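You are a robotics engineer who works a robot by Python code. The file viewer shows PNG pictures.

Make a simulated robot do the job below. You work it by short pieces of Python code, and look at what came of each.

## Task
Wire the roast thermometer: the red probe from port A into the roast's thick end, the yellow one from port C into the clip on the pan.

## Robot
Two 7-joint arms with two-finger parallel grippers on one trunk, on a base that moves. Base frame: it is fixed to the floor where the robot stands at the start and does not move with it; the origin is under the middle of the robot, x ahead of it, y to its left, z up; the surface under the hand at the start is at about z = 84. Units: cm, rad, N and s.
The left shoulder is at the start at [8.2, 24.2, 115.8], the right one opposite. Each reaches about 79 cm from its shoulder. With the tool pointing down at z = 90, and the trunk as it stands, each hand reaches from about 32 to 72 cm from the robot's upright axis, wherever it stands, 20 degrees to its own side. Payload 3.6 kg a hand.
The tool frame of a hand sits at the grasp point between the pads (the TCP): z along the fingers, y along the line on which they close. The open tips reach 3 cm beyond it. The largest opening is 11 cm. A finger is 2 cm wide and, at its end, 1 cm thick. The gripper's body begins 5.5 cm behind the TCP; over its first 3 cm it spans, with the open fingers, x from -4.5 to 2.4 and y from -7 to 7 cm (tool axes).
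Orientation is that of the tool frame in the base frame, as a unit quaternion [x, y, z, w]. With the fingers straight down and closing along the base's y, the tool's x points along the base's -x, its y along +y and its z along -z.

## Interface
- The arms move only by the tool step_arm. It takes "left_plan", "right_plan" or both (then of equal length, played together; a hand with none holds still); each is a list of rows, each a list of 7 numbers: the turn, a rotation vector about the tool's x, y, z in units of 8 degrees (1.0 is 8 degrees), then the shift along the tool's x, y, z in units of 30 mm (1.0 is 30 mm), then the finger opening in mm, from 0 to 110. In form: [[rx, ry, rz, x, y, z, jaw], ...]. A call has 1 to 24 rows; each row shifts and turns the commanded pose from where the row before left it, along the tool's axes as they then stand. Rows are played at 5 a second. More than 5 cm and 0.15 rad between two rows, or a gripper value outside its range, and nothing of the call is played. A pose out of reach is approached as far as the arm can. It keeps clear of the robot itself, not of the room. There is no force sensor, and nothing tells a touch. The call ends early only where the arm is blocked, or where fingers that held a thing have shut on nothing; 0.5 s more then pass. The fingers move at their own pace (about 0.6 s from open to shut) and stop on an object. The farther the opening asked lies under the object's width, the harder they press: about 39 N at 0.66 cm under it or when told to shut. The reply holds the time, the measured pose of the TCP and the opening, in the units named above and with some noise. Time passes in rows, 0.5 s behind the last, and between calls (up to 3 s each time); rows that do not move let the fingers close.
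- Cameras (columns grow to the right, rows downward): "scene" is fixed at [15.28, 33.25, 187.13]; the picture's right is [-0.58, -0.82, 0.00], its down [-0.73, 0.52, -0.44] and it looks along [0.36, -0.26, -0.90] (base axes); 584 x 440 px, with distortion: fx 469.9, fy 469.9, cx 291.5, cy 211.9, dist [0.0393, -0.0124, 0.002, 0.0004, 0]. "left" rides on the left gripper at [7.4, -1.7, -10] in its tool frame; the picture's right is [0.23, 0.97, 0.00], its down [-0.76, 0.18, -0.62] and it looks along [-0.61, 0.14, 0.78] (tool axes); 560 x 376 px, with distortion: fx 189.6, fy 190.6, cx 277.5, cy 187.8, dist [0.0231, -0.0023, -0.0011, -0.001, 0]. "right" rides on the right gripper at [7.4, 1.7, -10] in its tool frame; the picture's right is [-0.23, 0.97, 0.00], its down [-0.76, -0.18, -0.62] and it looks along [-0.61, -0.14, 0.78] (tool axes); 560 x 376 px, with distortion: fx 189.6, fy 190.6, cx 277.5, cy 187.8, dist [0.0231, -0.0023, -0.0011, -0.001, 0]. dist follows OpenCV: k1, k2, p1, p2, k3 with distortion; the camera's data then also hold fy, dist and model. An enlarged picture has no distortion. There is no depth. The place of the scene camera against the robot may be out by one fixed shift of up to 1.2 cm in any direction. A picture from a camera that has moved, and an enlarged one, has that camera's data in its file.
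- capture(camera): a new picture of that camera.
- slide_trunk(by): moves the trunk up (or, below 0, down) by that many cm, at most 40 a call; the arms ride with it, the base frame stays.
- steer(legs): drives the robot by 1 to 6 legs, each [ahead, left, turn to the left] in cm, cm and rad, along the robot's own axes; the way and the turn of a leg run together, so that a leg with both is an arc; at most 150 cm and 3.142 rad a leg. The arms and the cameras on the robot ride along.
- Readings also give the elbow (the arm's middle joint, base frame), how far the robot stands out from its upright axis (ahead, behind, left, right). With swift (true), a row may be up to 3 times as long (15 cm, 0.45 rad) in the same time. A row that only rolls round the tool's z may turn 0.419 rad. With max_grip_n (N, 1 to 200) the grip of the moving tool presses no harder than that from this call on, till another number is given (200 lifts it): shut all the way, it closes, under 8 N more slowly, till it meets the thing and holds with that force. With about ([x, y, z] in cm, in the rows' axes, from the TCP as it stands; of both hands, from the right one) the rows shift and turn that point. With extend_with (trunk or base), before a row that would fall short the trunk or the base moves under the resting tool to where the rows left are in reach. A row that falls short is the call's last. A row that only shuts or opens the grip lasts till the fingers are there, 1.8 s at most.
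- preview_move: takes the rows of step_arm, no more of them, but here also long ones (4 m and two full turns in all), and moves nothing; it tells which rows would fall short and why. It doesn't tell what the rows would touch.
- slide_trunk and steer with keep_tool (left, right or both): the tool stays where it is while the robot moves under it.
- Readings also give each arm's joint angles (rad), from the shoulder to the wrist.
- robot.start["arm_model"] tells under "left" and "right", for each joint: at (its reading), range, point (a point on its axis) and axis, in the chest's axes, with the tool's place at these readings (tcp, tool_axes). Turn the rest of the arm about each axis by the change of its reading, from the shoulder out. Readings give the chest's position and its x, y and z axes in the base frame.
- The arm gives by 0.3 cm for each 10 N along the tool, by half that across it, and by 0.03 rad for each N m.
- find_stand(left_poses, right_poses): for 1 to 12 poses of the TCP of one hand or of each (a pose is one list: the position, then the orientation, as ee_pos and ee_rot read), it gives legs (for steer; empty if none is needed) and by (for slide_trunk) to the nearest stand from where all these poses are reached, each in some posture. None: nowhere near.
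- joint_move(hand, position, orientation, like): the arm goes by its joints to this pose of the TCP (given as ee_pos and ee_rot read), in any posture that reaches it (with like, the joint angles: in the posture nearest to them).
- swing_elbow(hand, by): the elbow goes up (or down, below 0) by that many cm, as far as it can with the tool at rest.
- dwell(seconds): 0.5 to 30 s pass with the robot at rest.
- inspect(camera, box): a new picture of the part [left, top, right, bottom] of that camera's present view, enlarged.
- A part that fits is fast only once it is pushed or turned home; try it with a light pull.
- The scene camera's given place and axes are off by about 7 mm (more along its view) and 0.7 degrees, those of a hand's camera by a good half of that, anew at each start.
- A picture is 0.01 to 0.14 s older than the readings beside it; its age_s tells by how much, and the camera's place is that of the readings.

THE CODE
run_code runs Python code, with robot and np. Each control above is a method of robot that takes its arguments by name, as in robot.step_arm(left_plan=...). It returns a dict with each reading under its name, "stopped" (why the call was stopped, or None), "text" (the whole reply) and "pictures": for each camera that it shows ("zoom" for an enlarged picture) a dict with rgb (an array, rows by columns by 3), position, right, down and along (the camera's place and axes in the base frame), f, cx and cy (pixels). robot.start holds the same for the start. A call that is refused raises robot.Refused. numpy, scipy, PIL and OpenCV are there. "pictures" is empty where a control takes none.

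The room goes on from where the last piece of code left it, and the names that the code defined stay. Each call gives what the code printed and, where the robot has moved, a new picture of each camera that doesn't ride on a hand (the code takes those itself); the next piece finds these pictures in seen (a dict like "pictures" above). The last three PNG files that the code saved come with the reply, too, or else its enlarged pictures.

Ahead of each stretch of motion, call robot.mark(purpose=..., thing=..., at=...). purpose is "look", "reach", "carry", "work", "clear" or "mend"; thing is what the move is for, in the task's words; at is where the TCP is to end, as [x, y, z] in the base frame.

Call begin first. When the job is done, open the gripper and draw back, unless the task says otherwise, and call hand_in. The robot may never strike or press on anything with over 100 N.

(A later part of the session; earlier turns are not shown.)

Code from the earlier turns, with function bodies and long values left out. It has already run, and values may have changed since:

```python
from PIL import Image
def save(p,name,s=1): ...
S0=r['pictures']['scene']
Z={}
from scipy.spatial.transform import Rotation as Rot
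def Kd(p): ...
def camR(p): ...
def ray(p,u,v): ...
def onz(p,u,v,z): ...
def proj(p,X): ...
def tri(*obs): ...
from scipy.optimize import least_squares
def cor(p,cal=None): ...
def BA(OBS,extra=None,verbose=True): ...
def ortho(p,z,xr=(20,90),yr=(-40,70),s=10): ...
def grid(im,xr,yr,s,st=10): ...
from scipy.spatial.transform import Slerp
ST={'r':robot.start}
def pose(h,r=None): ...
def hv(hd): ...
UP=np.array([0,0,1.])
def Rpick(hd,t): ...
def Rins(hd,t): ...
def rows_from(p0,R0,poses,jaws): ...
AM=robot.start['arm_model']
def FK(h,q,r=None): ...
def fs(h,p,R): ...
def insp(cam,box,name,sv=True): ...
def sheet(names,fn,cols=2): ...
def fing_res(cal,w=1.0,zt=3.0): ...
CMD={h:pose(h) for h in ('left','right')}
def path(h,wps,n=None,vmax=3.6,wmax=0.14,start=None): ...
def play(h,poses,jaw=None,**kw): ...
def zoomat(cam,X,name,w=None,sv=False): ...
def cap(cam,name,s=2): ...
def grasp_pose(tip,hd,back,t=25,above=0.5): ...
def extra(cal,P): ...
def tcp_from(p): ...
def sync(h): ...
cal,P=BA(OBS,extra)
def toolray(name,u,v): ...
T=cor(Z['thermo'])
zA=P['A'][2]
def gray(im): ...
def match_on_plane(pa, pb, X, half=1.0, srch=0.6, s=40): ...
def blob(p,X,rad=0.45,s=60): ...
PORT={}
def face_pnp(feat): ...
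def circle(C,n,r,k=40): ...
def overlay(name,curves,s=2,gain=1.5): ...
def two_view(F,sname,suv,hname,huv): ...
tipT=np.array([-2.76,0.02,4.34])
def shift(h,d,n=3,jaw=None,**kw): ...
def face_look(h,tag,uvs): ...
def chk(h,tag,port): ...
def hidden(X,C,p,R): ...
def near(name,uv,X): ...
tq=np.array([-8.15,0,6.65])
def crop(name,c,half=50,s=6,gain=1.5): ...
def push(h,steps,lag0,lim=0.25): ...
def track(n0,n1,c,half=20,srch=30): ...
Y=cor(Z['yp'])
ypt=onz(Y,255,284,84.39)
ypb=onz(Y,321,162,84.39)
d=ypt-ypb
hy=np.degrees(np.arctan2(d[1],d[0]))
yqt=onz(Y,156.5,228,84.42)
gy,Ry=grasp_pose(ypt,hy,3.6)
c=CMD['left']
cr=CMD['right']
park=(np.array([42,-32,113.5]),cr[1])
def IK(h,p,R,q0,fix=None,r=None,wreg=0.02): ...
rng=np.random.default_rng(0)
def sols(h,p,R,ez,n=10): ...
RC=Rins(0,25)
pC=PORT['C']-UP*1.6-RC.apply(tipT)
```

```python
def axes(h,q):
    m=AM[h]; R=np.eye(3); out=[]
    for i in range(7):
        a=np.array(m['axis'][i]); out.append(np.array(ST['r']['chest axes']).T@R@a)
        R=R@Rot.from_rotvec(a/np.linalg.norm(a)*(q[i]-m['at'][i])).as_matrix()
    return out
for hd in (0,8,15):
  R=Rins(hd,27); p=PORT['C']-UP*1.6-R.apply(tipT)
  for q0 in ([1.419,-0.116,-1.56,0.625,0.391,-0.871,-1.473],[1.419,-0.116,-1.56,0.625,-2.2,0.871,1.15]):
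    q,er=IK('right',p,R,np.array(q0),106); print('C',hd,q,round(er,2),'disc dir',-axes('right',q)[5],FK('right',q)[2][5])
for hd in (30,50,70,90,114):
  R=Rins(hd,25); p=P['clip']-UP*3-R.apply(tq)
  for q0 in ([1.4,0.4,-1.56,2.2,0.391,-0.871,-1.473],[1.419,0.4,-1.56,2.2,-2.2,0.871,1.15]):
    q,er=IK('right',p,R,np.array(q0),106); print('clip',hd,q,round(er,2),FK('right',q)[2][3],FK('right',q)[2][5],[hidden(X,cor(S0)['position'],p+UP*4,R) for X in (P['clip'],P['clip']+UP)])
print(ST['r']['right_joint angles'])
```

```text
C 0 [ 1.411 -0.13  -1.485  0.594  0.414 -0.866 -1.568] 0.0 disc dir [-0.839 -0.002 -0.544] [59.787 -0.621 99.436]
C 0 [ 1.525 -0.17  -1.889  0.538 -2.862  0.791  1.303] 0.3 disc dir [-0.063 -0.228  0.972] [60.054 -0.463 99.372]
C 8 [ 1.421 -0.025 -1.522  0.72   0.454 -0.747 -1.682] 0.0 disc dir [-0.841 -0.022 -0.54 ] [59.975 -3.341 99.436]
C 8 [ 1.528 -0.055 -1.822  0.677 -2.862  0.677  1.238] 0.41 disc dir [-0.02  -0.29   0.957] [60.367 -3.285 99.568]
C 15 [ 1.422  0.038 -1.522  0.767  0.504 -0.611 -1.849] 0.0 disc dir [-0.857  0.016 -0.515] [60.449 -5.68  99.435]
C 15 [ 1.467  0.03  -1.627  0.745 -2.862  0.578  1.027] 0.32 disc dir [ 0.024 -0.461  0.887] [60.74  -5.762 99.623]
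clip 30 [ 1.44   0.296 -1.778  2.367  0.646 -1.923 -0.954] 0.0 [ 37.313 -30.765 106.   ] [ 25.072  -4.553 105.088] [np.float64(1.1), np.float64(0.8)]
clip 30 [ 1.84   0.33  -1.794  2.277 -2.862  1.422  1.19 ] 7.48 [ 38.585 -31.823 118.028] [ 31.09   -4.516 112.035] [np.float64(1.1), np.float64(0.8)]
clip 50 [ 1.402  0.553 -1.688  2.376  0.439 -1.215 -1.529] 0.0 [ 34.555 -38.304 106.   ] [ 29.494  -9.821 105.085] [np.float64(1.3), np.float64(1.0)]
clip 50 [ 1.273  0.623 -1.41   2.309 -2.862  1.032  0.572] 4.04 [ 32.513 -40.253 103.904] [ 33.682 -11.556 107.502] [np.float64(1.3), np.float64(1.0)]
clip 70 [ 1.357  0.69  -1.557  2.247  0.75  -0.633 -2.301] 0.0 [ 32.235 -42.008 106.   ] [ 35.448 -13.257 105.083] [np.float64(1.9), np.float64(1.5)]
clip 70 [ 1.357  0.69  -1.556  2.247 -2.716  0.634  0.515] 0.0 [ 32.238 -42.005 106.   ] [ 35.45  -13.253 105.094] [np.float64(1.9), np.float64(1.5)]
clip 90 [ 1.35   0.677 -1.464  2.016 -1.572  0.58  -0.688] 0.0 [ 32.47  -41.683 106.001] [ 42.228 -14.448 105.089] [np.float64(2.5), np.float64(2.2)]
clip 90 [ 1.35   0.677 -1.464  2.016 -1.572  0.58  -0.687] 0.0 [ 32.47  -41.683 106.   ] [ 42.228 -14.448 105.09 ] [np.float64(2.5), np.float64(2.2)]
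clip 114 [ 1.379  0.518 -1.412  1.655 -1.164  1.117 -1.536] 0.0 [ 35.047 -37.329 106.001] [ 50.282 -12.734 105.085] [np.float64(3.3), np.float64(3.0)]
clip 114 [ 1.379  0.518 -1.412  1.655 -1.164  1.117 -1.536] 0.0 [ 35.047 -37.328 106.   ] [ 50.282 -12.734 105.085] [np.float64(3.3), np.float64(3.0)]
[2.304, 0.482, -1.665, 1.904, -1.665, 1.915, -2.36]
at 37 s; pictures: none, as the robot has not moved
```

```python
c=CMD['left']; parkL=np.array([57,21,107.])
W=[(c[0]-4.5*hv(-80)+[0.2,0,0.6],c[1]),(np.array([56.5,3,104.]),c[1]),(parkL,Rins(-75,25))]
print(robot.preview_move(left_plan=rows_from(*c,W,[30]*3))['text'])
robot.mark(purpose='clear',thing='red probe',at=parkL.tolist())
ps=[(c[0]-[0,0,0.15],c[1])]*2
ps+=path('left',W,start=ps[-1],vmax=3.8)
jw=[0,26,26,26,26]+list(np.linspace(30,80,len(ps)-5))
play('left',ps,jaw=jw)
cap('left','L7')
gy,Ry=grasp_pose(ypt,hy,3.6,t=27,above=0.5)
preR=gy-Ry.apply([0,0,10])
q0=np.array(ST['r']['right_joint angles']); q1,er=IK('right',preR,Ry,np.array([1.65,0.29,-1.9,2.145,1.62,-1.04,0.18]),116); print(q1,er)
for a in np.linspace(0,1,9):
    f=FK('right',q0+(q1-q0)*a); print(f[0],'cam',f[0]+f[1].apply([7.4,1.7,-10]),'wrist',f[2][5])
zoomat('scene',[40,20,84.4],'r1',w=130); zoomat('scene',P['h2']+UP*3,'r2_'); sheet(['r1','r2_'],'sh.png')
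```

```text
every row is in reach
13 rows; t 40.6 pos [ 57.    21.04 107.13] err [0.   0.04 0.13] rot err deg [-0.521 -0.174 -0.19 ] open 7.93 q [0.99, 0.702, -0.349, 1.58, 2.29, -1.644, 2.833] chest [6.35, -0.1, 116.12]
[ 1.763  0.508 -1.701  2.267  1.952 -1.185  0.06 ] 1.726566604377089e-05
[ 40.447  -8.234 113.342] cam [ 33.053  -6.544 123.347] wrist [ 40.468  -8.241 132.343]
[ 34.903  -2.412 112.211] cam [ 31.21   -3.04  124.195] wrist [ 40.46   -8.068 129.478]
[ 30.66    3.029 114.47 ] cam [ 31.656   0.16  126.653] wrist [ 40.204  -7.945 126.698]
[ 30.074   7.384 118.076] cam [ 35.455   2.28  128.207] wrist [ 39.714  -7.873 124.022]
[ 33.251  10.167 119.66 ] cam [ 41.147   2.787 126.05 ] wrist [ 39.005  -7.851 121.473]
[ 37.669  10.981 116.802] cam [ 45.326   1.405 119.506] wrist [ 38.096  -7.88  119.067]
[ 39.756   9.486 109.811] cam [ 45.134  -1.805 110.929] wrist [ 37.006  -7.96  116.82 ]
[ 37.293   5.574 101.632] cam [ 40.444  -6.329 104.091] wrist [ 35.754  -8.091 114.746]
[30.883 -0.375 95.927] cam [ 33.823 -11.247 101.478] wrist [ 34.362  -8.272 112.856]
at 41 s; pictures: scene, L7.png, sh.png
```

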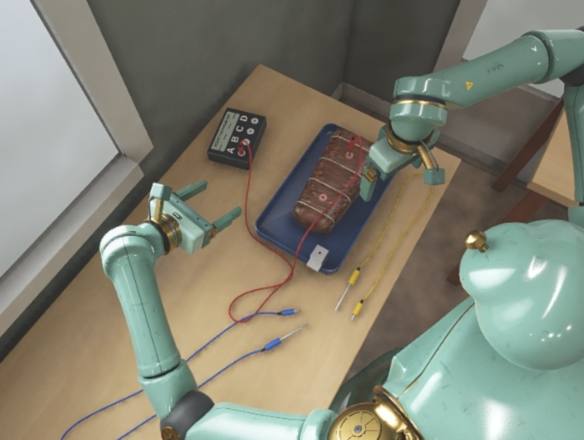

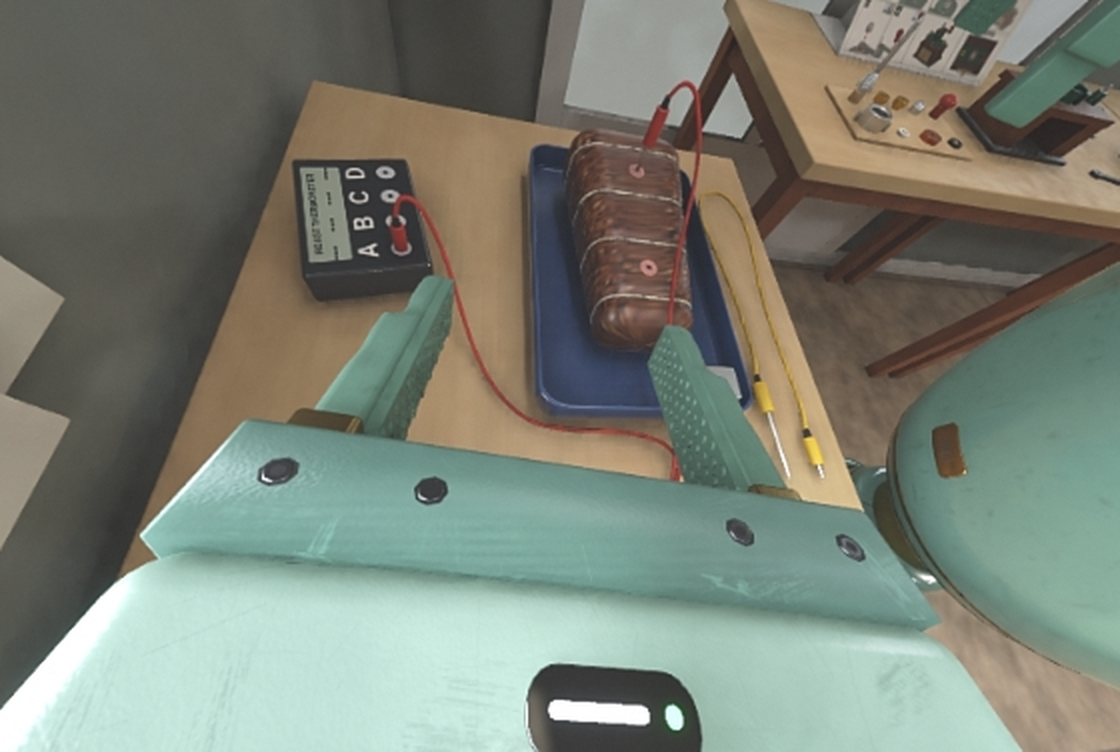

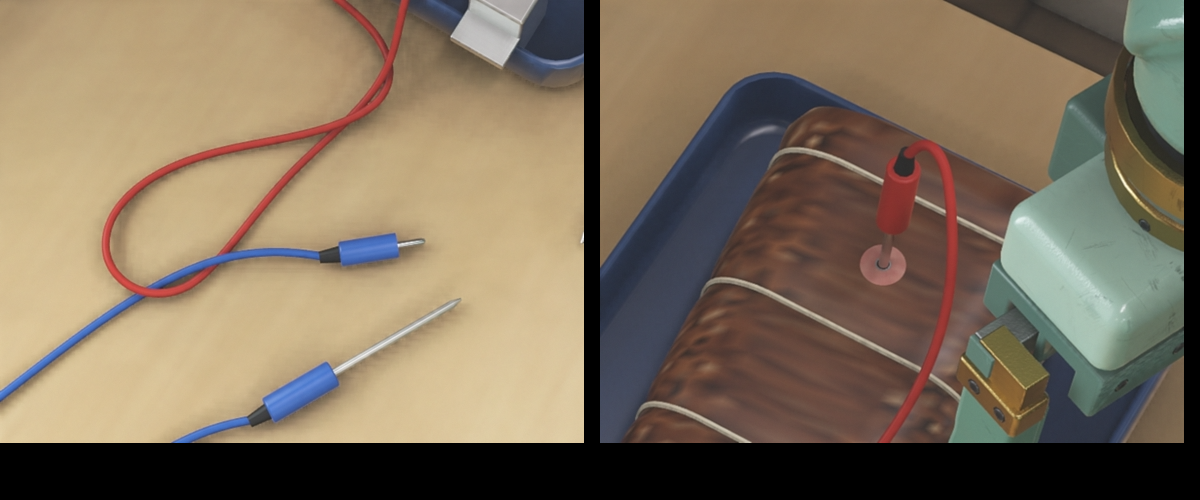

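```python
zoomat('left',(ypt+ypb)/2+np.array([2,0,0]),'yl')
robot.mark(purpose='reach',thing='yellow plug',at=gy.tolist())
r=robot.joint_move(hand='right',position=preR.tolist(),orientation=Ry.as_quat().tolist(),like=q1.tolist()); ST['r']=r
print(r['stopped'],r['clock'],r['right_ee_pos'],preR,r['right_joint angles'],r['chest position'])
CMD['right']=(preR,Ry)
if not r['stopped']:
    play('right',path('right',[(gy-Ry.apply([0,0,2.5]),Ry)],n=4),jaw=[80,50,32,32])
    cap('right','R8')
    zoomat('right',(ypt+ypb)/2,'s1'); zoomat('left',(ypt+ypb)/2+np.array([2,0,0]),'s2'); zoomat('right',yqt,'s3')
    sheet(['s1','s2','s3','yl'],'sh.png')
    for n in ('s1','s2','s3','yl'): print(n,proj(cor(Z[n]),[ypt,ypb,yqt]).ravel())
```

```text
None 45.2 [30.96, -0.34, 95.84] [30.883 -0.375 95.927] [1.758, 0.511, -1.695, 2.265, 1.958, -1.194, 0.061] [6.34, -0.09, 116.09]
4 rows; t 46.5 pos [29.48  2.8  89.2 ] err [-0.029  0.06  -0.045] rot err deg [-0.057  0.215  0.069] open 3.24 q [1.599, 0.386, -1.785, 2.187, 1.698, -1.133, 0.122] chest [6.35, -0.09, 116.09]
s1 [313.183 276.261 236.086  69.889  90.692 322.749]
s2 [361.432 285.704 309.033 137.916 262.12  289.232]
s3 [502.209 140.96  424.847 -66.118 278.956 187.608]
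yl [361.381 285.542 309.018 137.764 262.048 289.023]
at 47 s; pictures: scene, R8.png, sh.png
```

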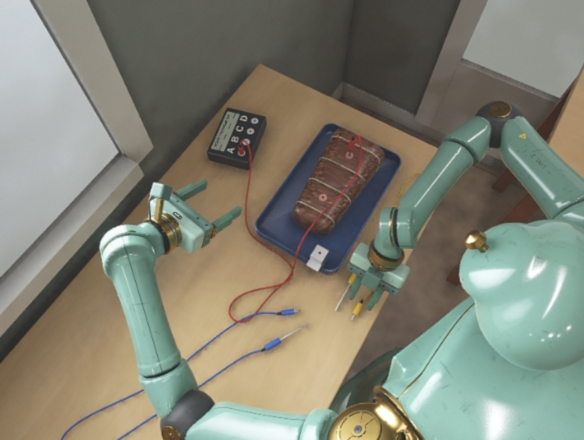

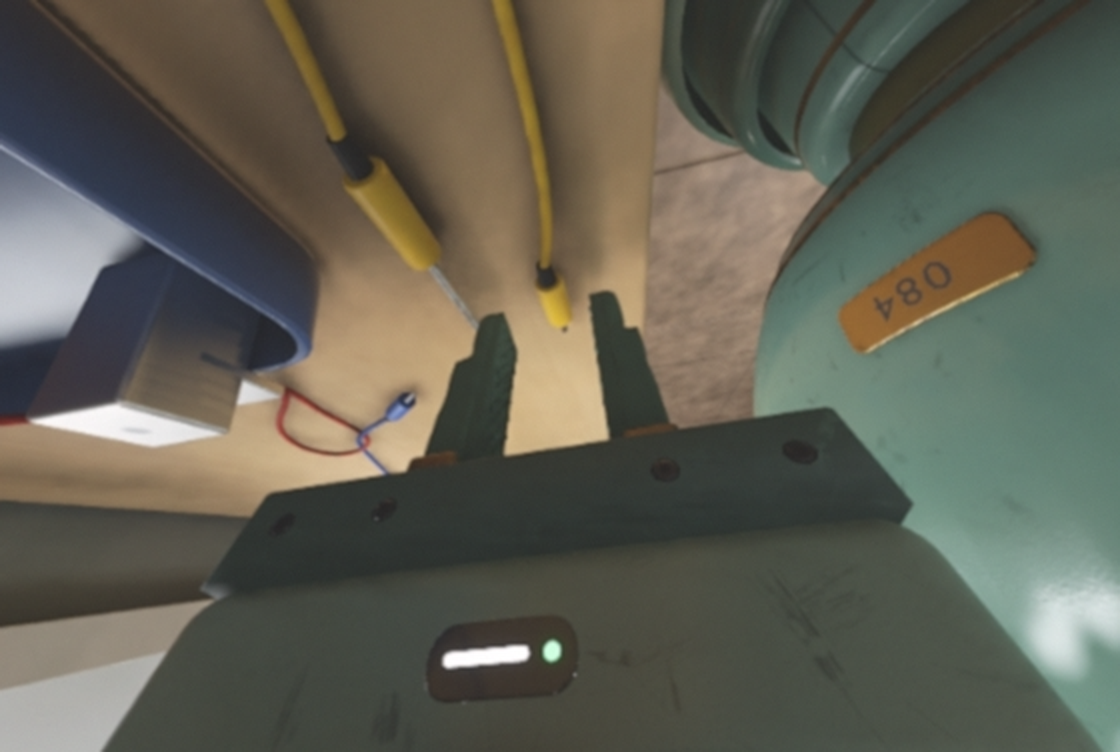

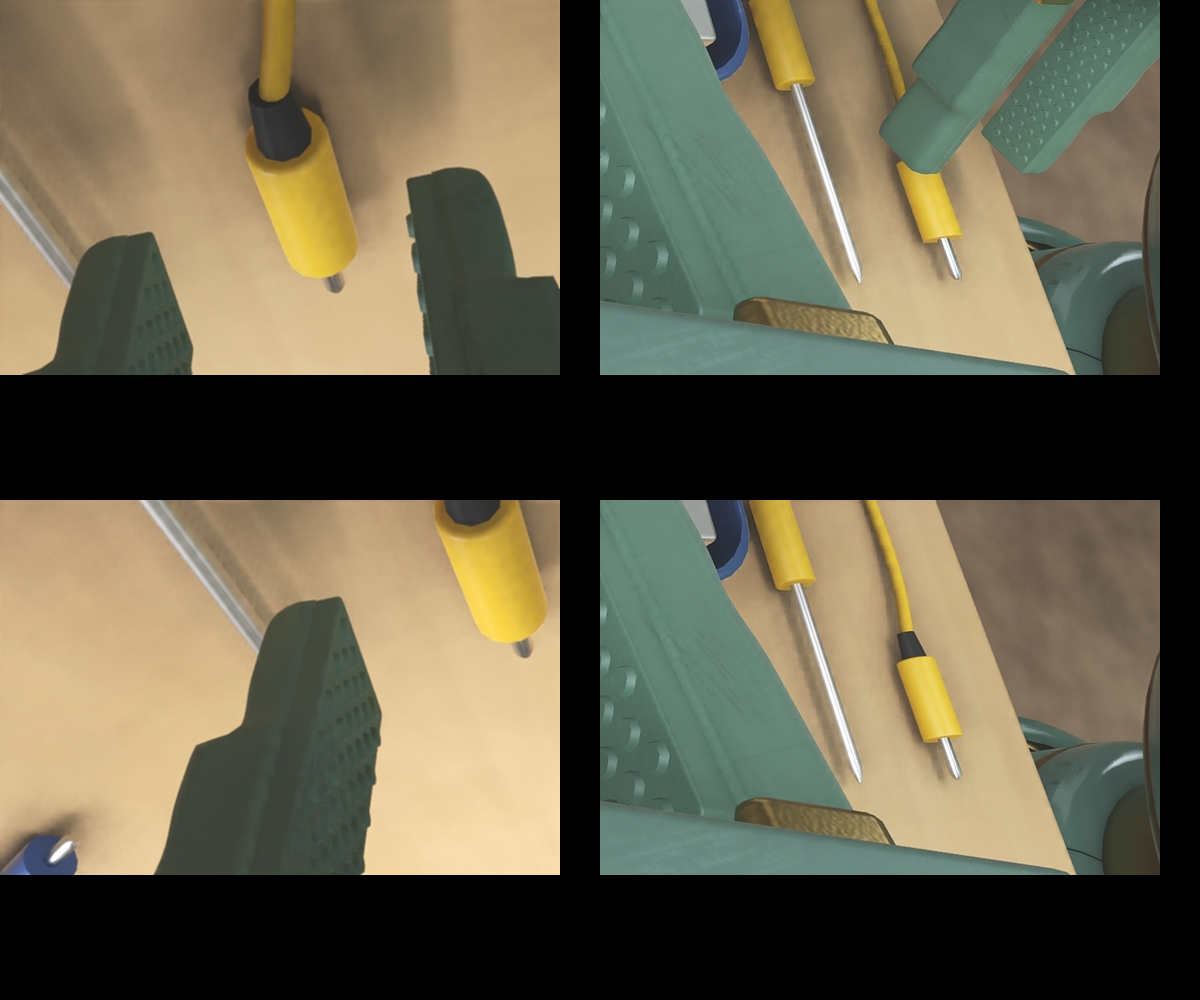

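```python
e=tcp_from(Z['s1']); print(e[0],pose('right')[0],CMD['right'][0])
def res(x):
    t,b,dl,ds=x[:3],x[3:6],x[6:9],x[9:12]
    pr,pl,ps_=cor(Z['s1']),cor(Z['s2']),cor(Z['yp'])
    f=[e[0]+e[1].apply([sx*0.93,1.62,3]) for sx in (1,-1)]
    return np.concatenate([(proj(pr,[t,b])-[[337,291],[266,93]]).ravel()/2,(proj(pl,np.array([t,b]+f)+dl)-[[359,279],[906-600,134],[381,133],[427,174]]).ravel()/1,
      (proj(ps_,np.array([t,b])+ds)-[[255,284],[321,162]]).ravel(),dl/0.25,ds/0.3,[(np.linalg.norm(t-b)-5.2)/0.06,(t[2]-b[2])/0.05]])
s=least_squares(res,np.concatenate([ypt,ypb,np.zeros(6)])); print(s.x.reshape(4,3),s.fun.round(1))
t_,b_=s.x[:3],s.x[3:6]; d=t_-b_; hy2=np.degrees(np.arctan2(d[1],d[0])); print(hy2)
ax=-d/np.linalg.norm(d)
Image.fromarray(overlay('s1',[circle(t_+1.38*ax,ax,0.6),circle(t_+4.2*ax,ax,0.6),circle(b_,ax,0.25)],gain=1)).save('ov.png')
```

```text
[29.261  2.768 89.218] [29.48  2.8  89.2 ] [29.509  2.74  89.245]
[[27.057  7.519 84.636]
 [29.155  2.812 84.638]
 [ 0.571 -0.088 -0.06 ]
 [ 0.306  0.046  0.094]] [-1.3 -0.7 -1.1 -1.   1.   1.1  1.7 -0.3  2.2  0.3 -4.4 -1.   0.5 -0.3
 -0.5  0.4  2.3 -0.4 -0.2  1.   0.2  0.3 -0.8 -0. ]
114.02278145263183
at 47 s; pictures: ov.png
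```

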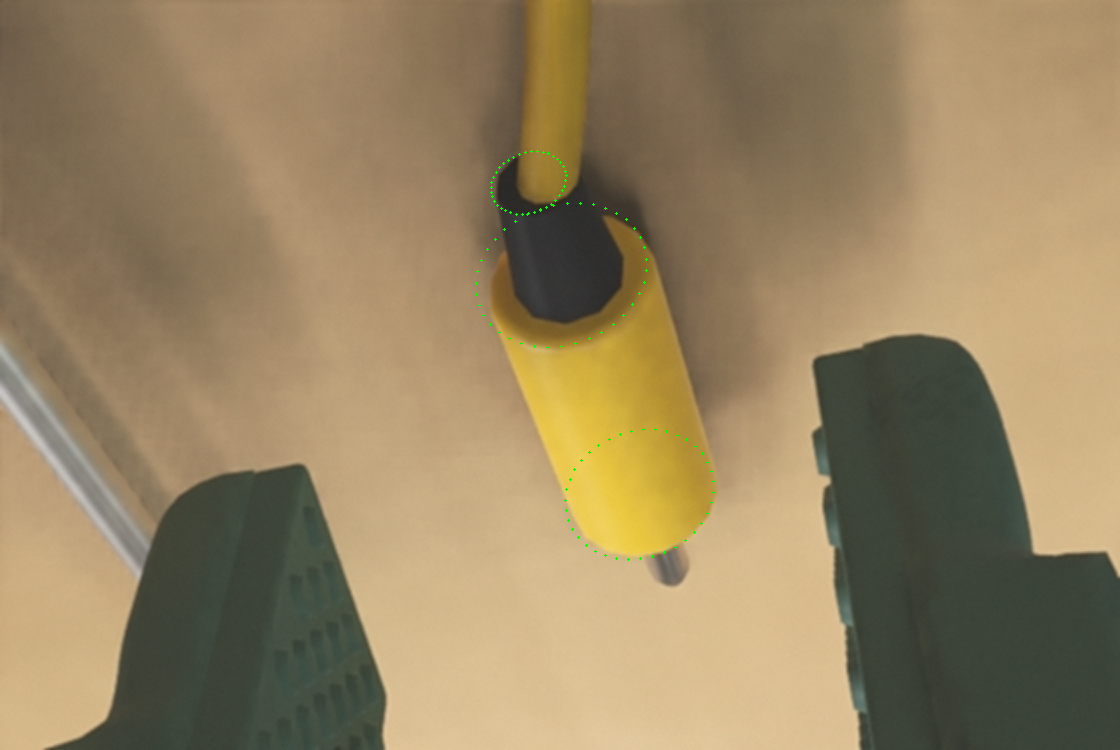

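```python
tipy=t_+np.array([-0.04,-0.02,-0.06])
gy,Ry=grasp_pose(tipy,113.8,3.6,t=27,above=0.5)
CMD['right']=(e[0],CMD['right'][1])
robot.mark(purpose='reach',thing='yellow plug',at=gy.tolist())
ps=path('right',[(gy,Ry)],n=3)
r=play('right',ps+[ps[-1]],jaw=[28,25,25,0])
e=tcp_from(cap('right','R9',0)); print(e[0]-gy)
zoomat('right',(t_+b_)/2,'t1'); zoomat('left',(ypt+ypb)/2+np.array([2,0,0]),'t2'); zoomat('scene',t_,'t3')
sheet(['t1','t2','t3'],'sh.png')
ty=Ry.inv().apply(tipy-gy); print(ty)
c=CMD['right']
for hd in (0,5,10):
  for sg in (0,):
    R=Rins(hd,27); p=PORT['C']+UP*1.5-R.apply(ty)
    sl=Slerp([0,1],Rot.concatenate([Ry,R])); print(np.degrees((Ry.inv()*R).magnitude()))
    W=[(gy+[0.5,0,8],sl(0.03)),(np.array([42,4,104.]),sl(0.35)),(np.array([62,3,103.]),sl(0.75)),(p+[-2,0,5],sl(0.97)),(p,R),(p-[0,0,3.8],R)]
    print('R',hd,robot.preview_move(right_plan=rows_from(*c,W,[0]*10))['text'])
```

```text
4 rows; t 47.9 pos [29.    3.76 87.24] err [ 0.34  -0.014  0.037] rot err deg [-0.035  0.2    0.175] open 0.99 q [1.55, 0.347, -1.81, 2.154, 1.632, -1.119, 0.138] chest [6.35, -0.08, 116.09]
[ 0.087 -0.12   0.145]
[-2.435 -0.     4.189]
107.35116483313075
R 0 every row is in reach
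109.80786990181909
R 5 every row is in reach
112.37911055767353
R 10 every row is in reach
at 48 s; pictures: scene, sh.png
```

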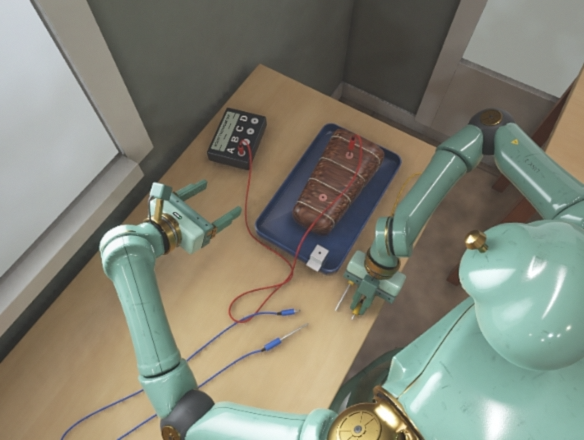

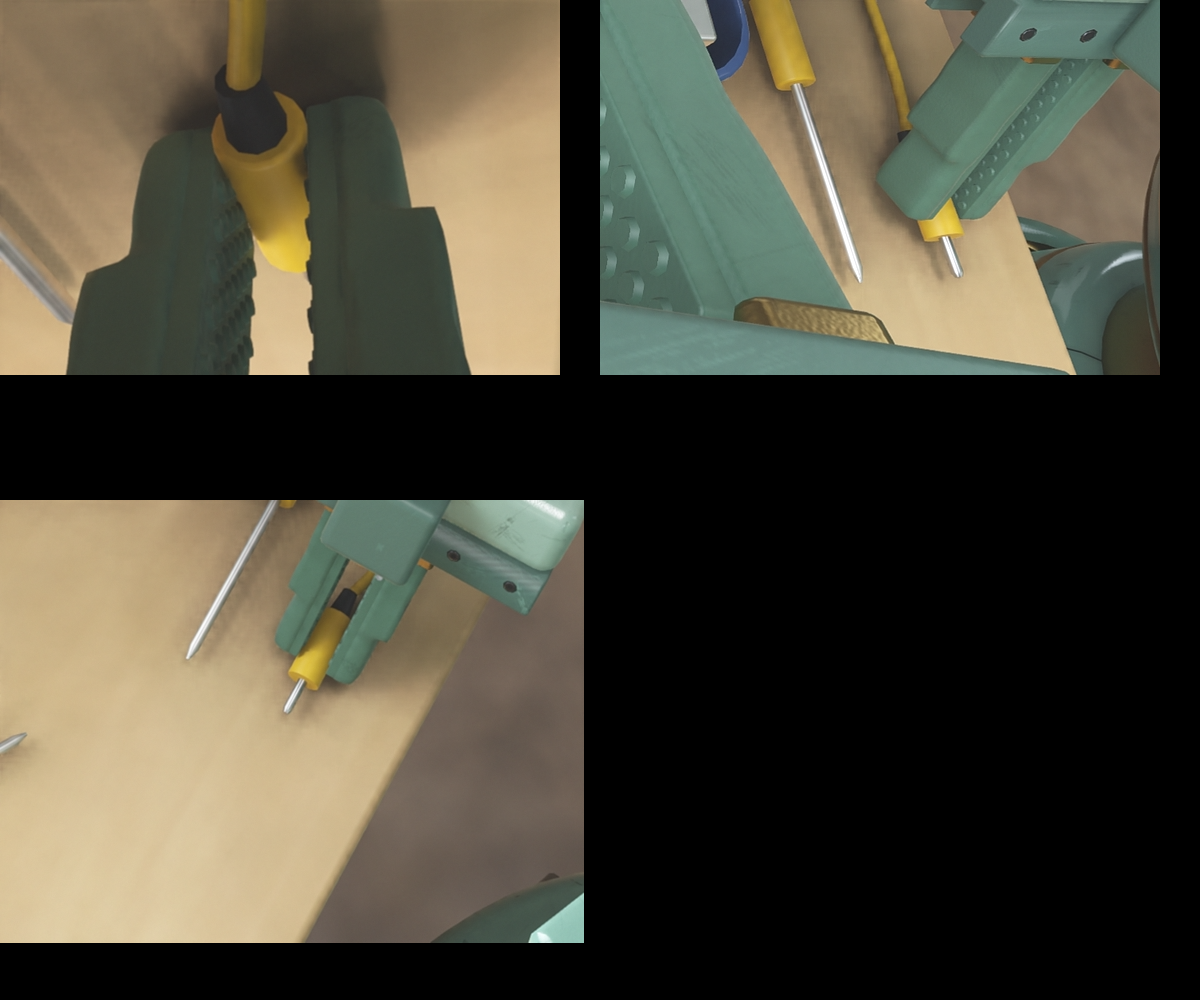

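```python
def segd(a,b,pts):
    t=np.clip((pts-a)@(b-a)/np.dot(b-a,b-a),0,1); return np.linalg.norm(pts-(a+t[:,None]*(b-a)),axis=1).min()
redq=np.array([[57.3,-14.5,z] for z in (93,96,99,102)]+[[55,-14,102]]); redp=np.array([[75.1,4.7,z] for z in (89,91,93)])
def clear_report(h,ps,q):
    for p_,R_ in ps:
        q,er=IK(h,p_,R_,q); f=FK(h,q)[2]
        def bx(pts):
            Q=R_.inv().apply(pts-p_); b=lambda lo,hi: np.linalg.norm(np.maximum(np.maximum(np.array(lo)-Q,Q-np.array(hi)),0),axis=1).min()
            return min(b([-4.5,-7,-12],[2.4,7,-5.5]),b([-1,-3,-5.5],[1,3,3]),np.linalg.norm(Q-[8,1.7,-11],axis=1).min()-2.5)
        print(p_.round(1),'wrist',f[5].round(1),'elb',f[3].round(0),'clear: probe-arm %.1f probe-hand %.1f plug-hand %.1f'%(segd(f[3],f[5],redq)-6,bx(redq),bx(redp)))
    return q
RC=Rins(3,27); hovC=PORT['C']+UP*1.6-RC.apply(ty)
sl=Slerp([0,1],Rot.concatenate([Ry,RC]))
W=[(gy+[0.5,0,8],sl(0.04)),(np.array([41,4,106.]),sl(0.45)),(np.array([61,3,106.]),sl(0.9)),(hovC+[-2.5,0,6],RC),(hovC,RC)]
ps=path('right',W); print(len(ps))
clear_report('right',ps[::2]+[ps[-1],(hovC-UP*3.3,RC)],np.array(ST['r']['right_joint angles']))
zoomat('scene',PORT['B']+UP*2,'u1'); zoomat('left',PORT['B']+UP*2,'u2'); sheet(['u1','u2'],'sh.png')
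```

```text
22
[28.7  3.8 89.1] wrist [ 32.   -4.  106.2] elb [ 38. -32. 111.] clear: probe-arm 15.3 probe-hand 22.1 plug-hand 37.8
[29.2  3.8 95.4] wrist [ 31.9  -3.3 112.8] elb [ 39. -31. 116.] clear: probe-arm 17.6 probe-hand 20.8 plug-hand 38.5
[ 31.7   3.8 100.5] wrist [ 31.6  -0.9 118.9] elb [ 38. -29. 123.] clear: probe-arm 21.5 probe-hand 20.2 plug-hand 38.7
[ 36.5   4.  104.6] wrist [ 33.2   1.3 123.1] elb [ 37. -27. 127.] clear: probe-arm 24.3 probe-hand 20.3 plug-hand 36.6
[ 41.7   4.  106. ] wrist [ 35.    2.9 123.8] elb [ 37. -26. 128.] clear: probe-arm 24.5 probe-hand 20.1 plug-hand 32.1
[ 47.5   3.9 106. ] wrist [ 37.5   3.7 122.2] elb [ 38. -25. 127.] clear: probe-arm 22.7 probe-hand 16.1 plug-hand 26.8
[ 54.1   3.5 106. ] wrist [ 41.1   3.7 119.9] elb [ 38. -25. 125.] clear: probe-arm 19.8 probe-hand 13.9 plug-hand 21.4
[ 60.6   3.  106. ] wrist [ 45.2   2.9 117.1] elb [ 39. -25. 123.] clear: probe-arm 16.3 probe-hand 11.1 plug-hand 16.4
[ 67.3   1.3 104.5] wrist [ 51.1   0.9 114.4] elb [ 39. -25. 121.] clear: probe-arm 11.8 probe-hand 9.1 plug-hand 10.9
[ 73.2  -0.6 100.7] wrist [ 56.4  -1.4 109.6] elb [ 40. -24. 118.] clear: probe-arm 6.2 probe-hand 7.2 plug-hand 5.9
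[76.2 -0.8 95.5] wrist [ 59.3  -1.7 104.1] elb [ 39. -20. 113.] clear: probe-arm 2.4 probe-hand 9.0 plug-hand 3.0
[76.7 -0.8 93.7] wrist [ 59.8  -1.7 102.3] elb [ 39. -19. 112.] clear: probe-arm 1.6 probe-hand 9.4 plug-hand 2.6
[76.7 -0.8 90.4] wrist [59.8 -1.7 99. ] elb [ 38. -18. 110.] clear: probe-arm 1.1 probe-hand 9.4 plug-hand 2.5
at 48 s; pictures: sh.png
```

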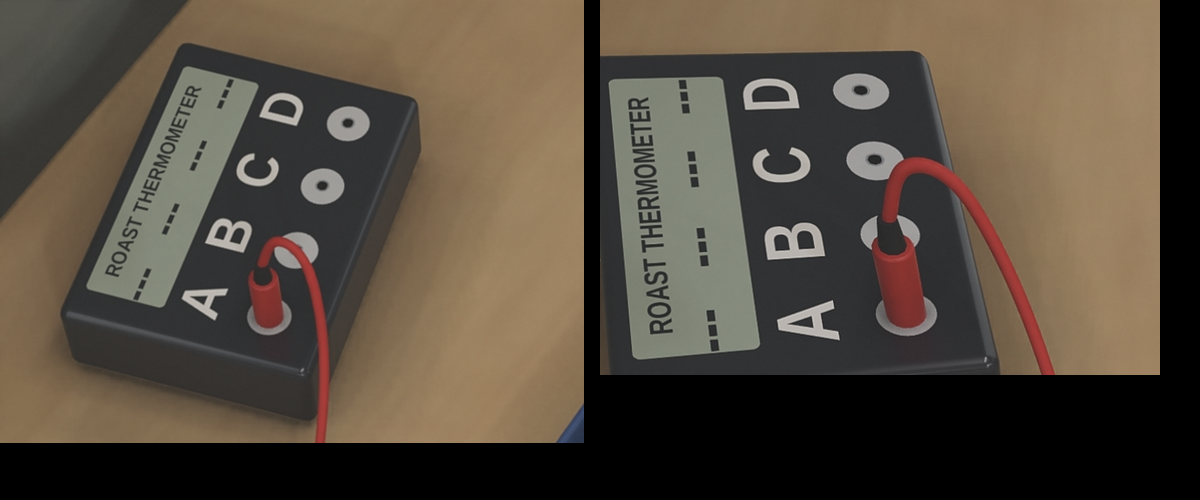

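```python
robot.mark(purpose='carry',thing='yellow plug',at=hovC.tolist())
play('right',ps)
cap('right','R10',0); cap('left','L10')
zoomat('right',PORT['C']+UP*2.5,'v4'); zoomat('left',PORT['C']+UP*2,'v5'); zoomat('scene',PORT['C']+UP*2,'v6')
sheet(['v4','v5','v6','R10'],'sh.png')
print(ST['r']['right_elbow'])
```

```text
22 rows; t 52.8 pos [77.08 -1.03 93.49] err [ 0.369 -0.259 -0.167] rot err deg [0.144 0.172 0.048] open 1.04 q [1.616, -0.07, -1.923, 0.723, 0.742, -0.805, -1.421] chest [6.35, -0.09, 116.1]
[38.75, -19.08, 110.59]
at 53 s; pictures: scene, L10.png, sh.png
```

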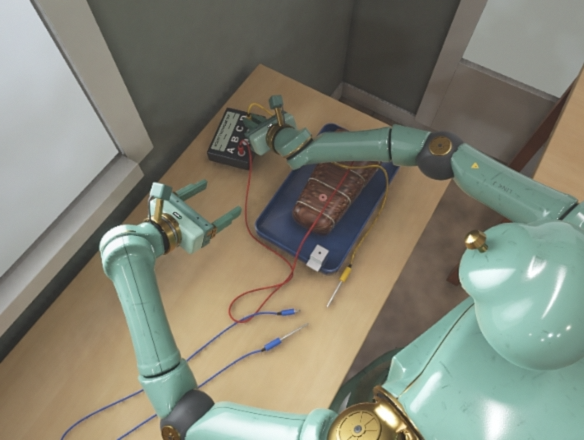

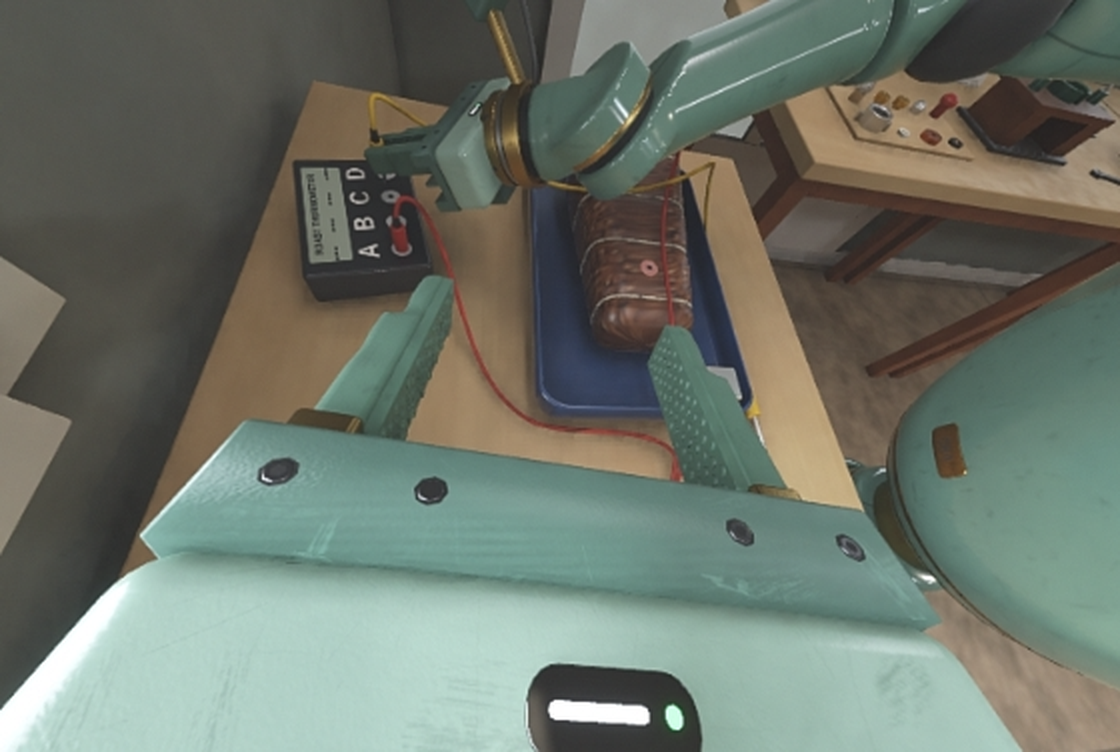

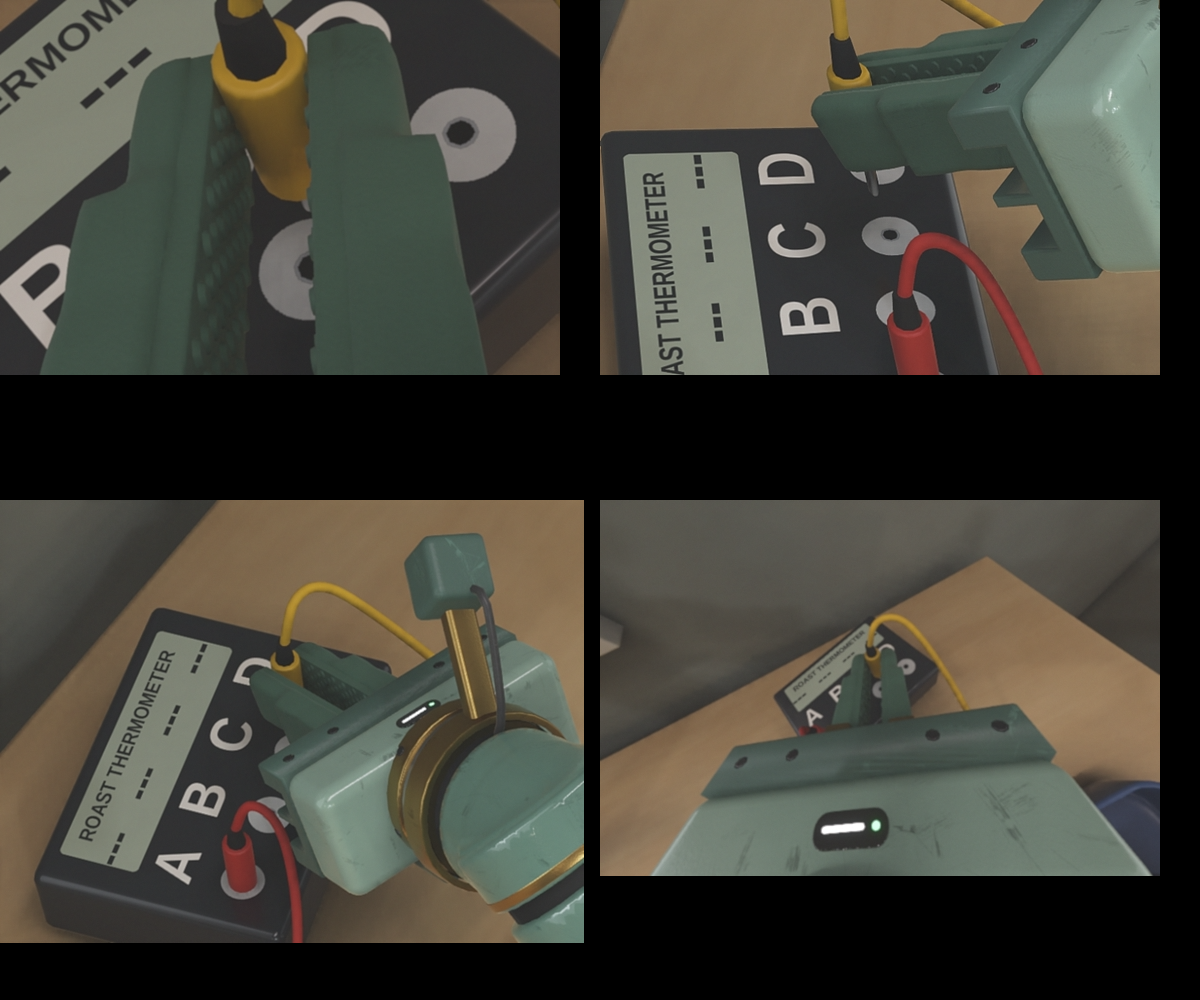

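```python
Image.fromarray(np.hstack([crop('v4',(300,235)),crop('v5',(283,215))])).save('z.png')
def rel(H,views):
    A=np.zeros((3,3));b=np.zeros(3);rs=[]
    for n,huv,tuv in views:
        p=cor(Z[n]); o,w=ray(p,*huv); o2=o+(H-(o+w*np.dot(H-o,w))); _,w2=ray(p,*tuv)
        M=np.eye(3)-np.outer(w2,w2);A+=M;b+=M@o2; rs.append((o2,w2))
    X=np.linalg.solve(A,b); return H-X,[round(float(np.linalg.norm(np.cross(X-o,w))),2) for o,w in rs]
print(rel(PORT['C'],[('v4',(312,267),(313,211)),('v5',(290,234.5),(275.5,195))]))
insp('scene',[300,140,420,320],'w1',0); zoomat('scene',[36,2,84.4],'w2'); insp('left',[270,60,390,140],'w3',0); zoomat('left',[36,2,84.4],'w4')
sheet(['w1','w2','w3','w4'],'sh.png')
```

```text
(array([-0.444,  0.257, -1.154]), [0.0, 0.0])
at 53 s; pictures: z.png, sh.png
```

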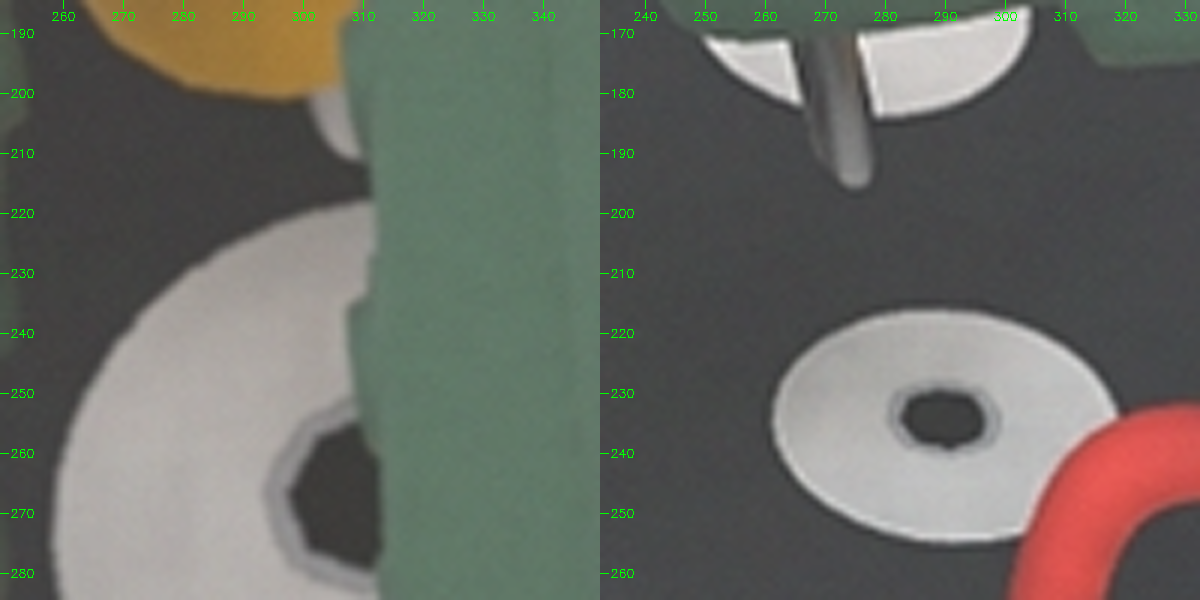

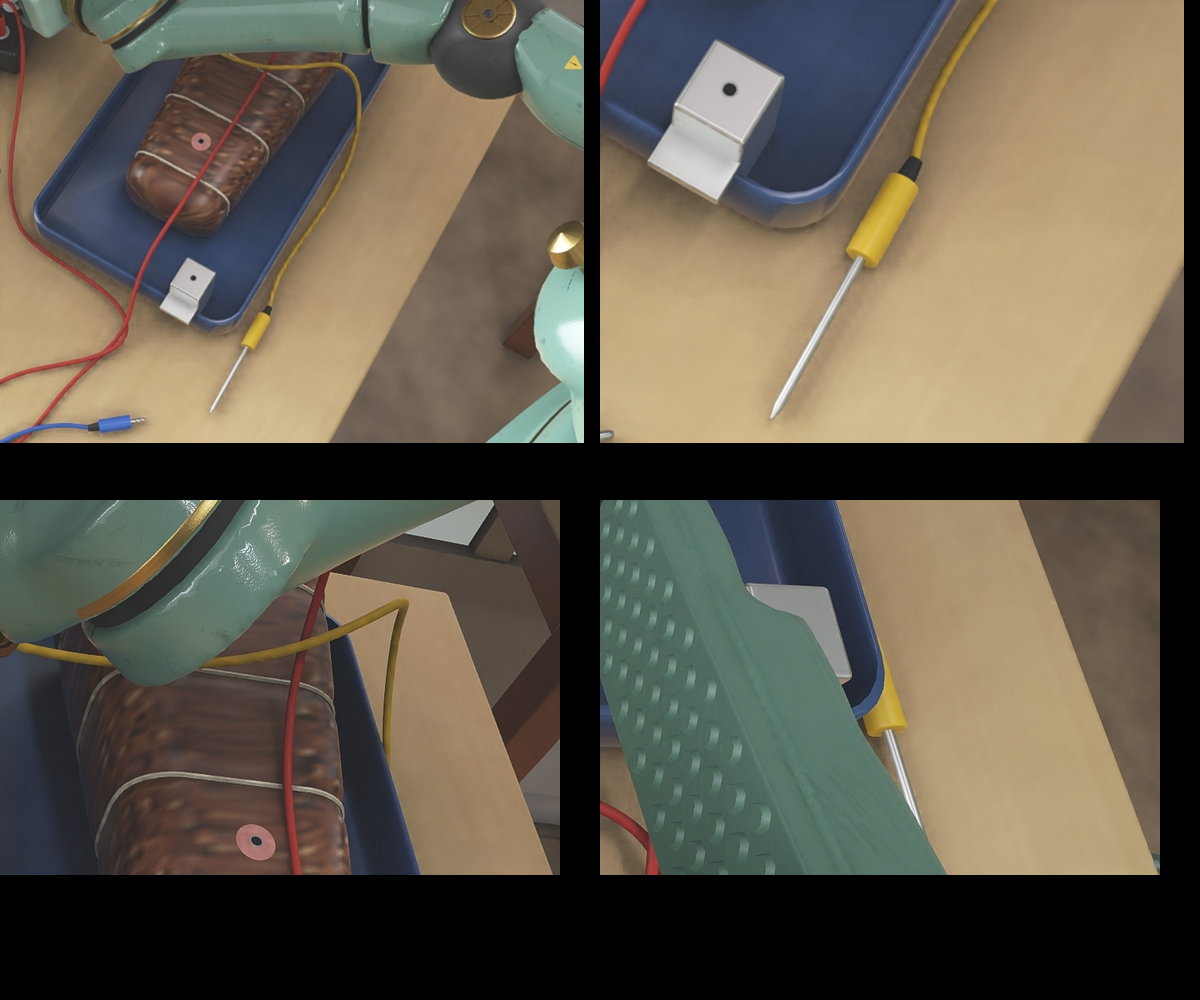

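```python
d,_=rel(PORT['C'],[('v4',(313.5,267.5),(312.5,210)),('v5',(289.7,234.2),(274.7,195))]); print(d,_)
shift('right',d+UP*0.3,3)
zoomat('right',PORT['C']+UP*2,'x4'); zoomat('left',PORT['C']+UP*2,'x5')
Image.fromarray(np.hstack([crop('x4',(300,235)),crop('x5',(283,215))])).save('z.png')
```

```text
[-0.457  0.231 -1.162] [0.01, 0.01]
3 rows; t 54.4 pos [76.48 -0.61 92.65] err [ 0.226 -0.069 -0.144] rot err deg [ 0.208  0.016 -0.048] open 1.04 q [1.604, -0.066, -1.923, 0.747, 0.719, -0.824, -1.384] chest [6.36, -0.08, 116.09]
at 54 s; pictures: scene, z.png
```

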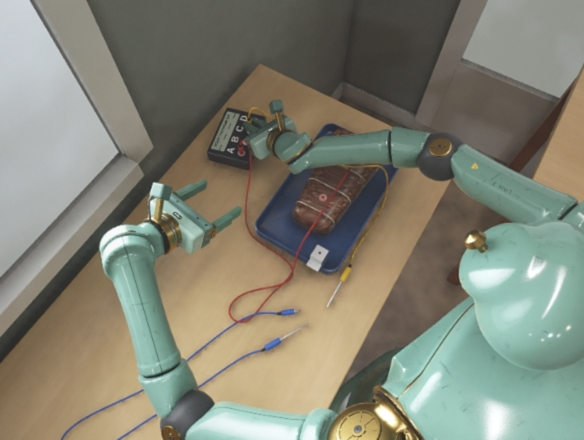

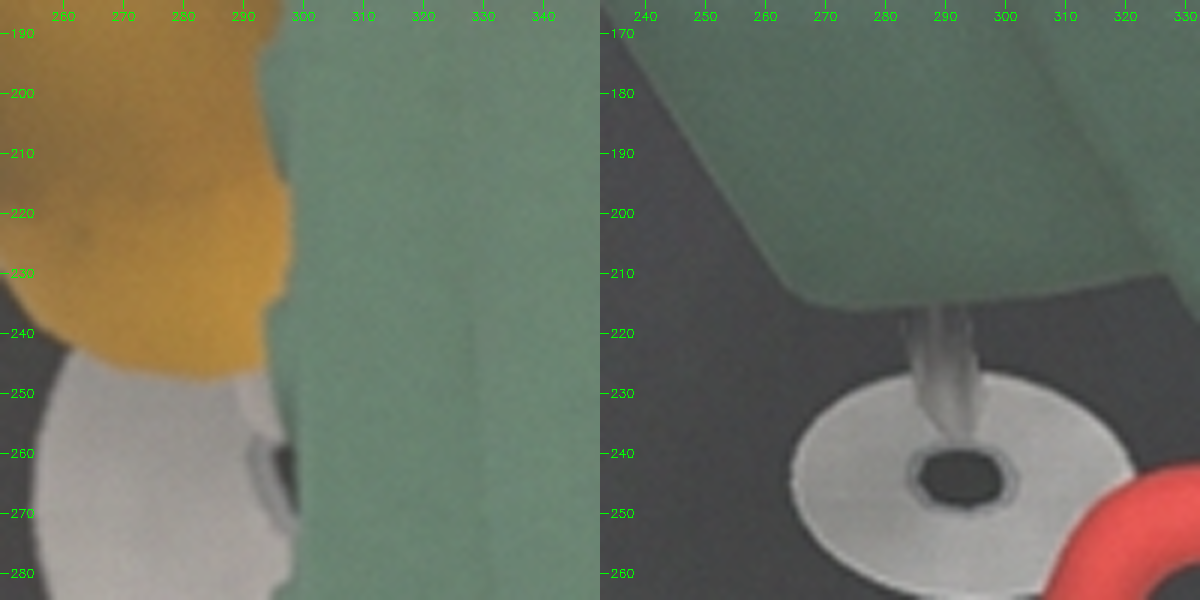

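```python
d,_=rel(PORT['C'],[('x4',(311,263),(299,257)),('x5',(292.7,244.3),(291.5,238))]); print(d,_)
c=CMD['right']; dx=d*[0.9,0.9,0]
robot.mark(purpose='work',thing='yellow plug into port C',at=(c[0]+d-UP*1.4).tolist())
play('right',[(c[0]+dx+UP*z,c[1]) for z in (-0.1,-0.45,d[2]-0.55)])
zoomat('right',PORT['C']+UP*2,'y4'); zoomat('left',PORT['C']+UP*2,'y5')
Image.fromarray(np.hstack([crop('y4',(300,245)),crop('y5',(283,225))])).save('z.png')
insp('left',[230,20,390,140],'y6')
```

```text
[ 0.084 -0.124 -0.391] [0.02, 0.02]
3 rows; t 55.3 pos [76.64 -0.71 91.96] err [ 0.31  -0.058  0.107] rot err deg [ 0.113 -0.084 -0.11 ] open 1.04 q [1.585, -0.08, -1.929, 0.714, 0.695, -0.801, -1.379] chest [6.33, -0.09, 116.1]
at 55 s; pictures: scene, z.png, y6.png
```

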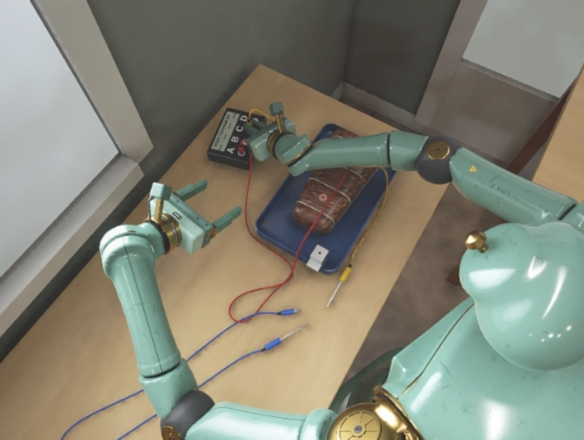

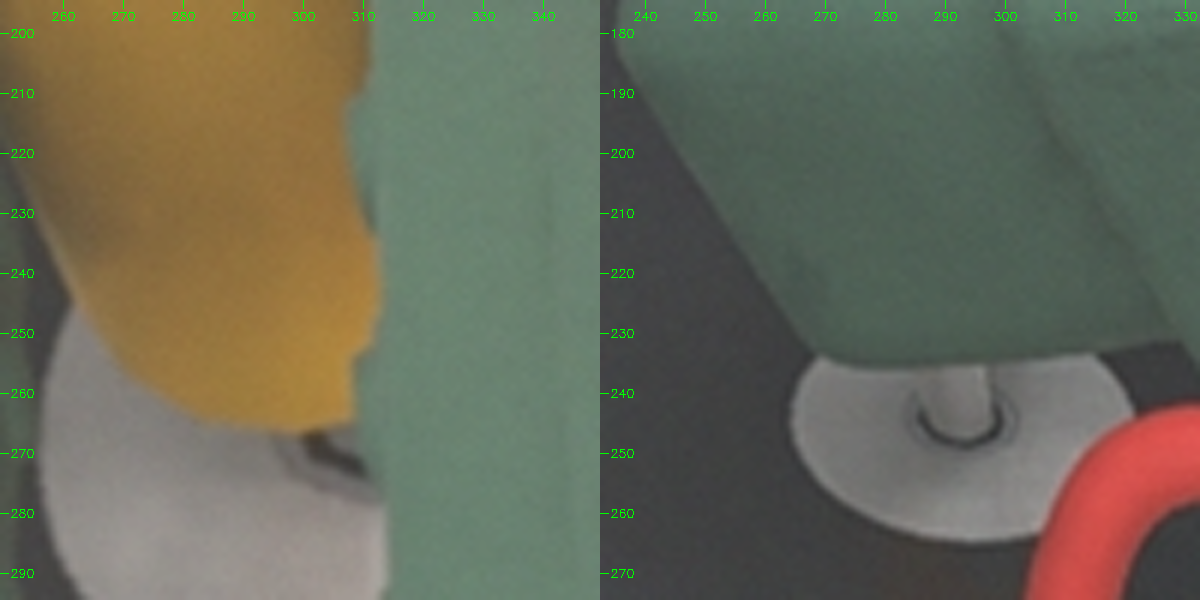

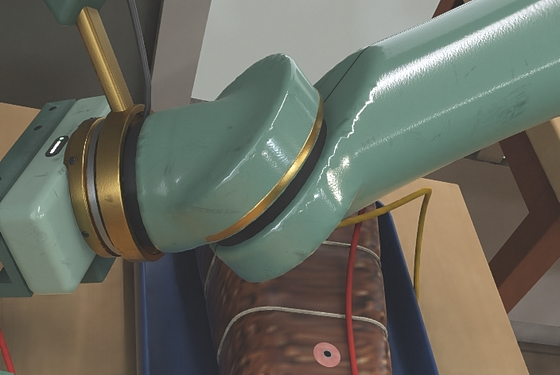

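```python
shift('right',[-0.03,0,-1.55],4)
def lookC(tag):
    zoomat('right',PORT['C']+UP*1.5,tag+'4'); zoomat('left',PORT['C']+UP*2,tag+'5'); zoomat('scene',PORT['C']+UP*2,tag+'6')
    pl=cor(Z[tag+'5'])
    # reference: face features in the left picture
    px,sc,Xb=match_on_plane(Z['thermo'],Z[tag+'5'],onz(T,238,162,zA),half=0.8,srch=1.0); dd=Xb-onz(T,238,162,zA); print(sc,dd)
    cv=[circle(PORT[k]+dd+2.8*UP,UP,0.6) for k in 'AC']
    Image.fromarray(overlay(tag+'5',cv)).save('ov.png')
    sheet([tag+'4',tag+'6'],'sh.png')
lookC('z')
```

```text
4 rows; t 56.4 pos [76.4  -0.67 90.91] err [ 0.1   -0.018  0.607] rot err deg [ 0.092 -0.753 -0.267] open 1.04 q [1.555, -0.098, -1.937, 0.67, 0.646, -0.773, -1.356] chest [6.11, -0.03, 116.09]
0.9843948 [0.037 0.256 0.   ]
at 56 s; pictures: scene, ov.png, sh.png
```

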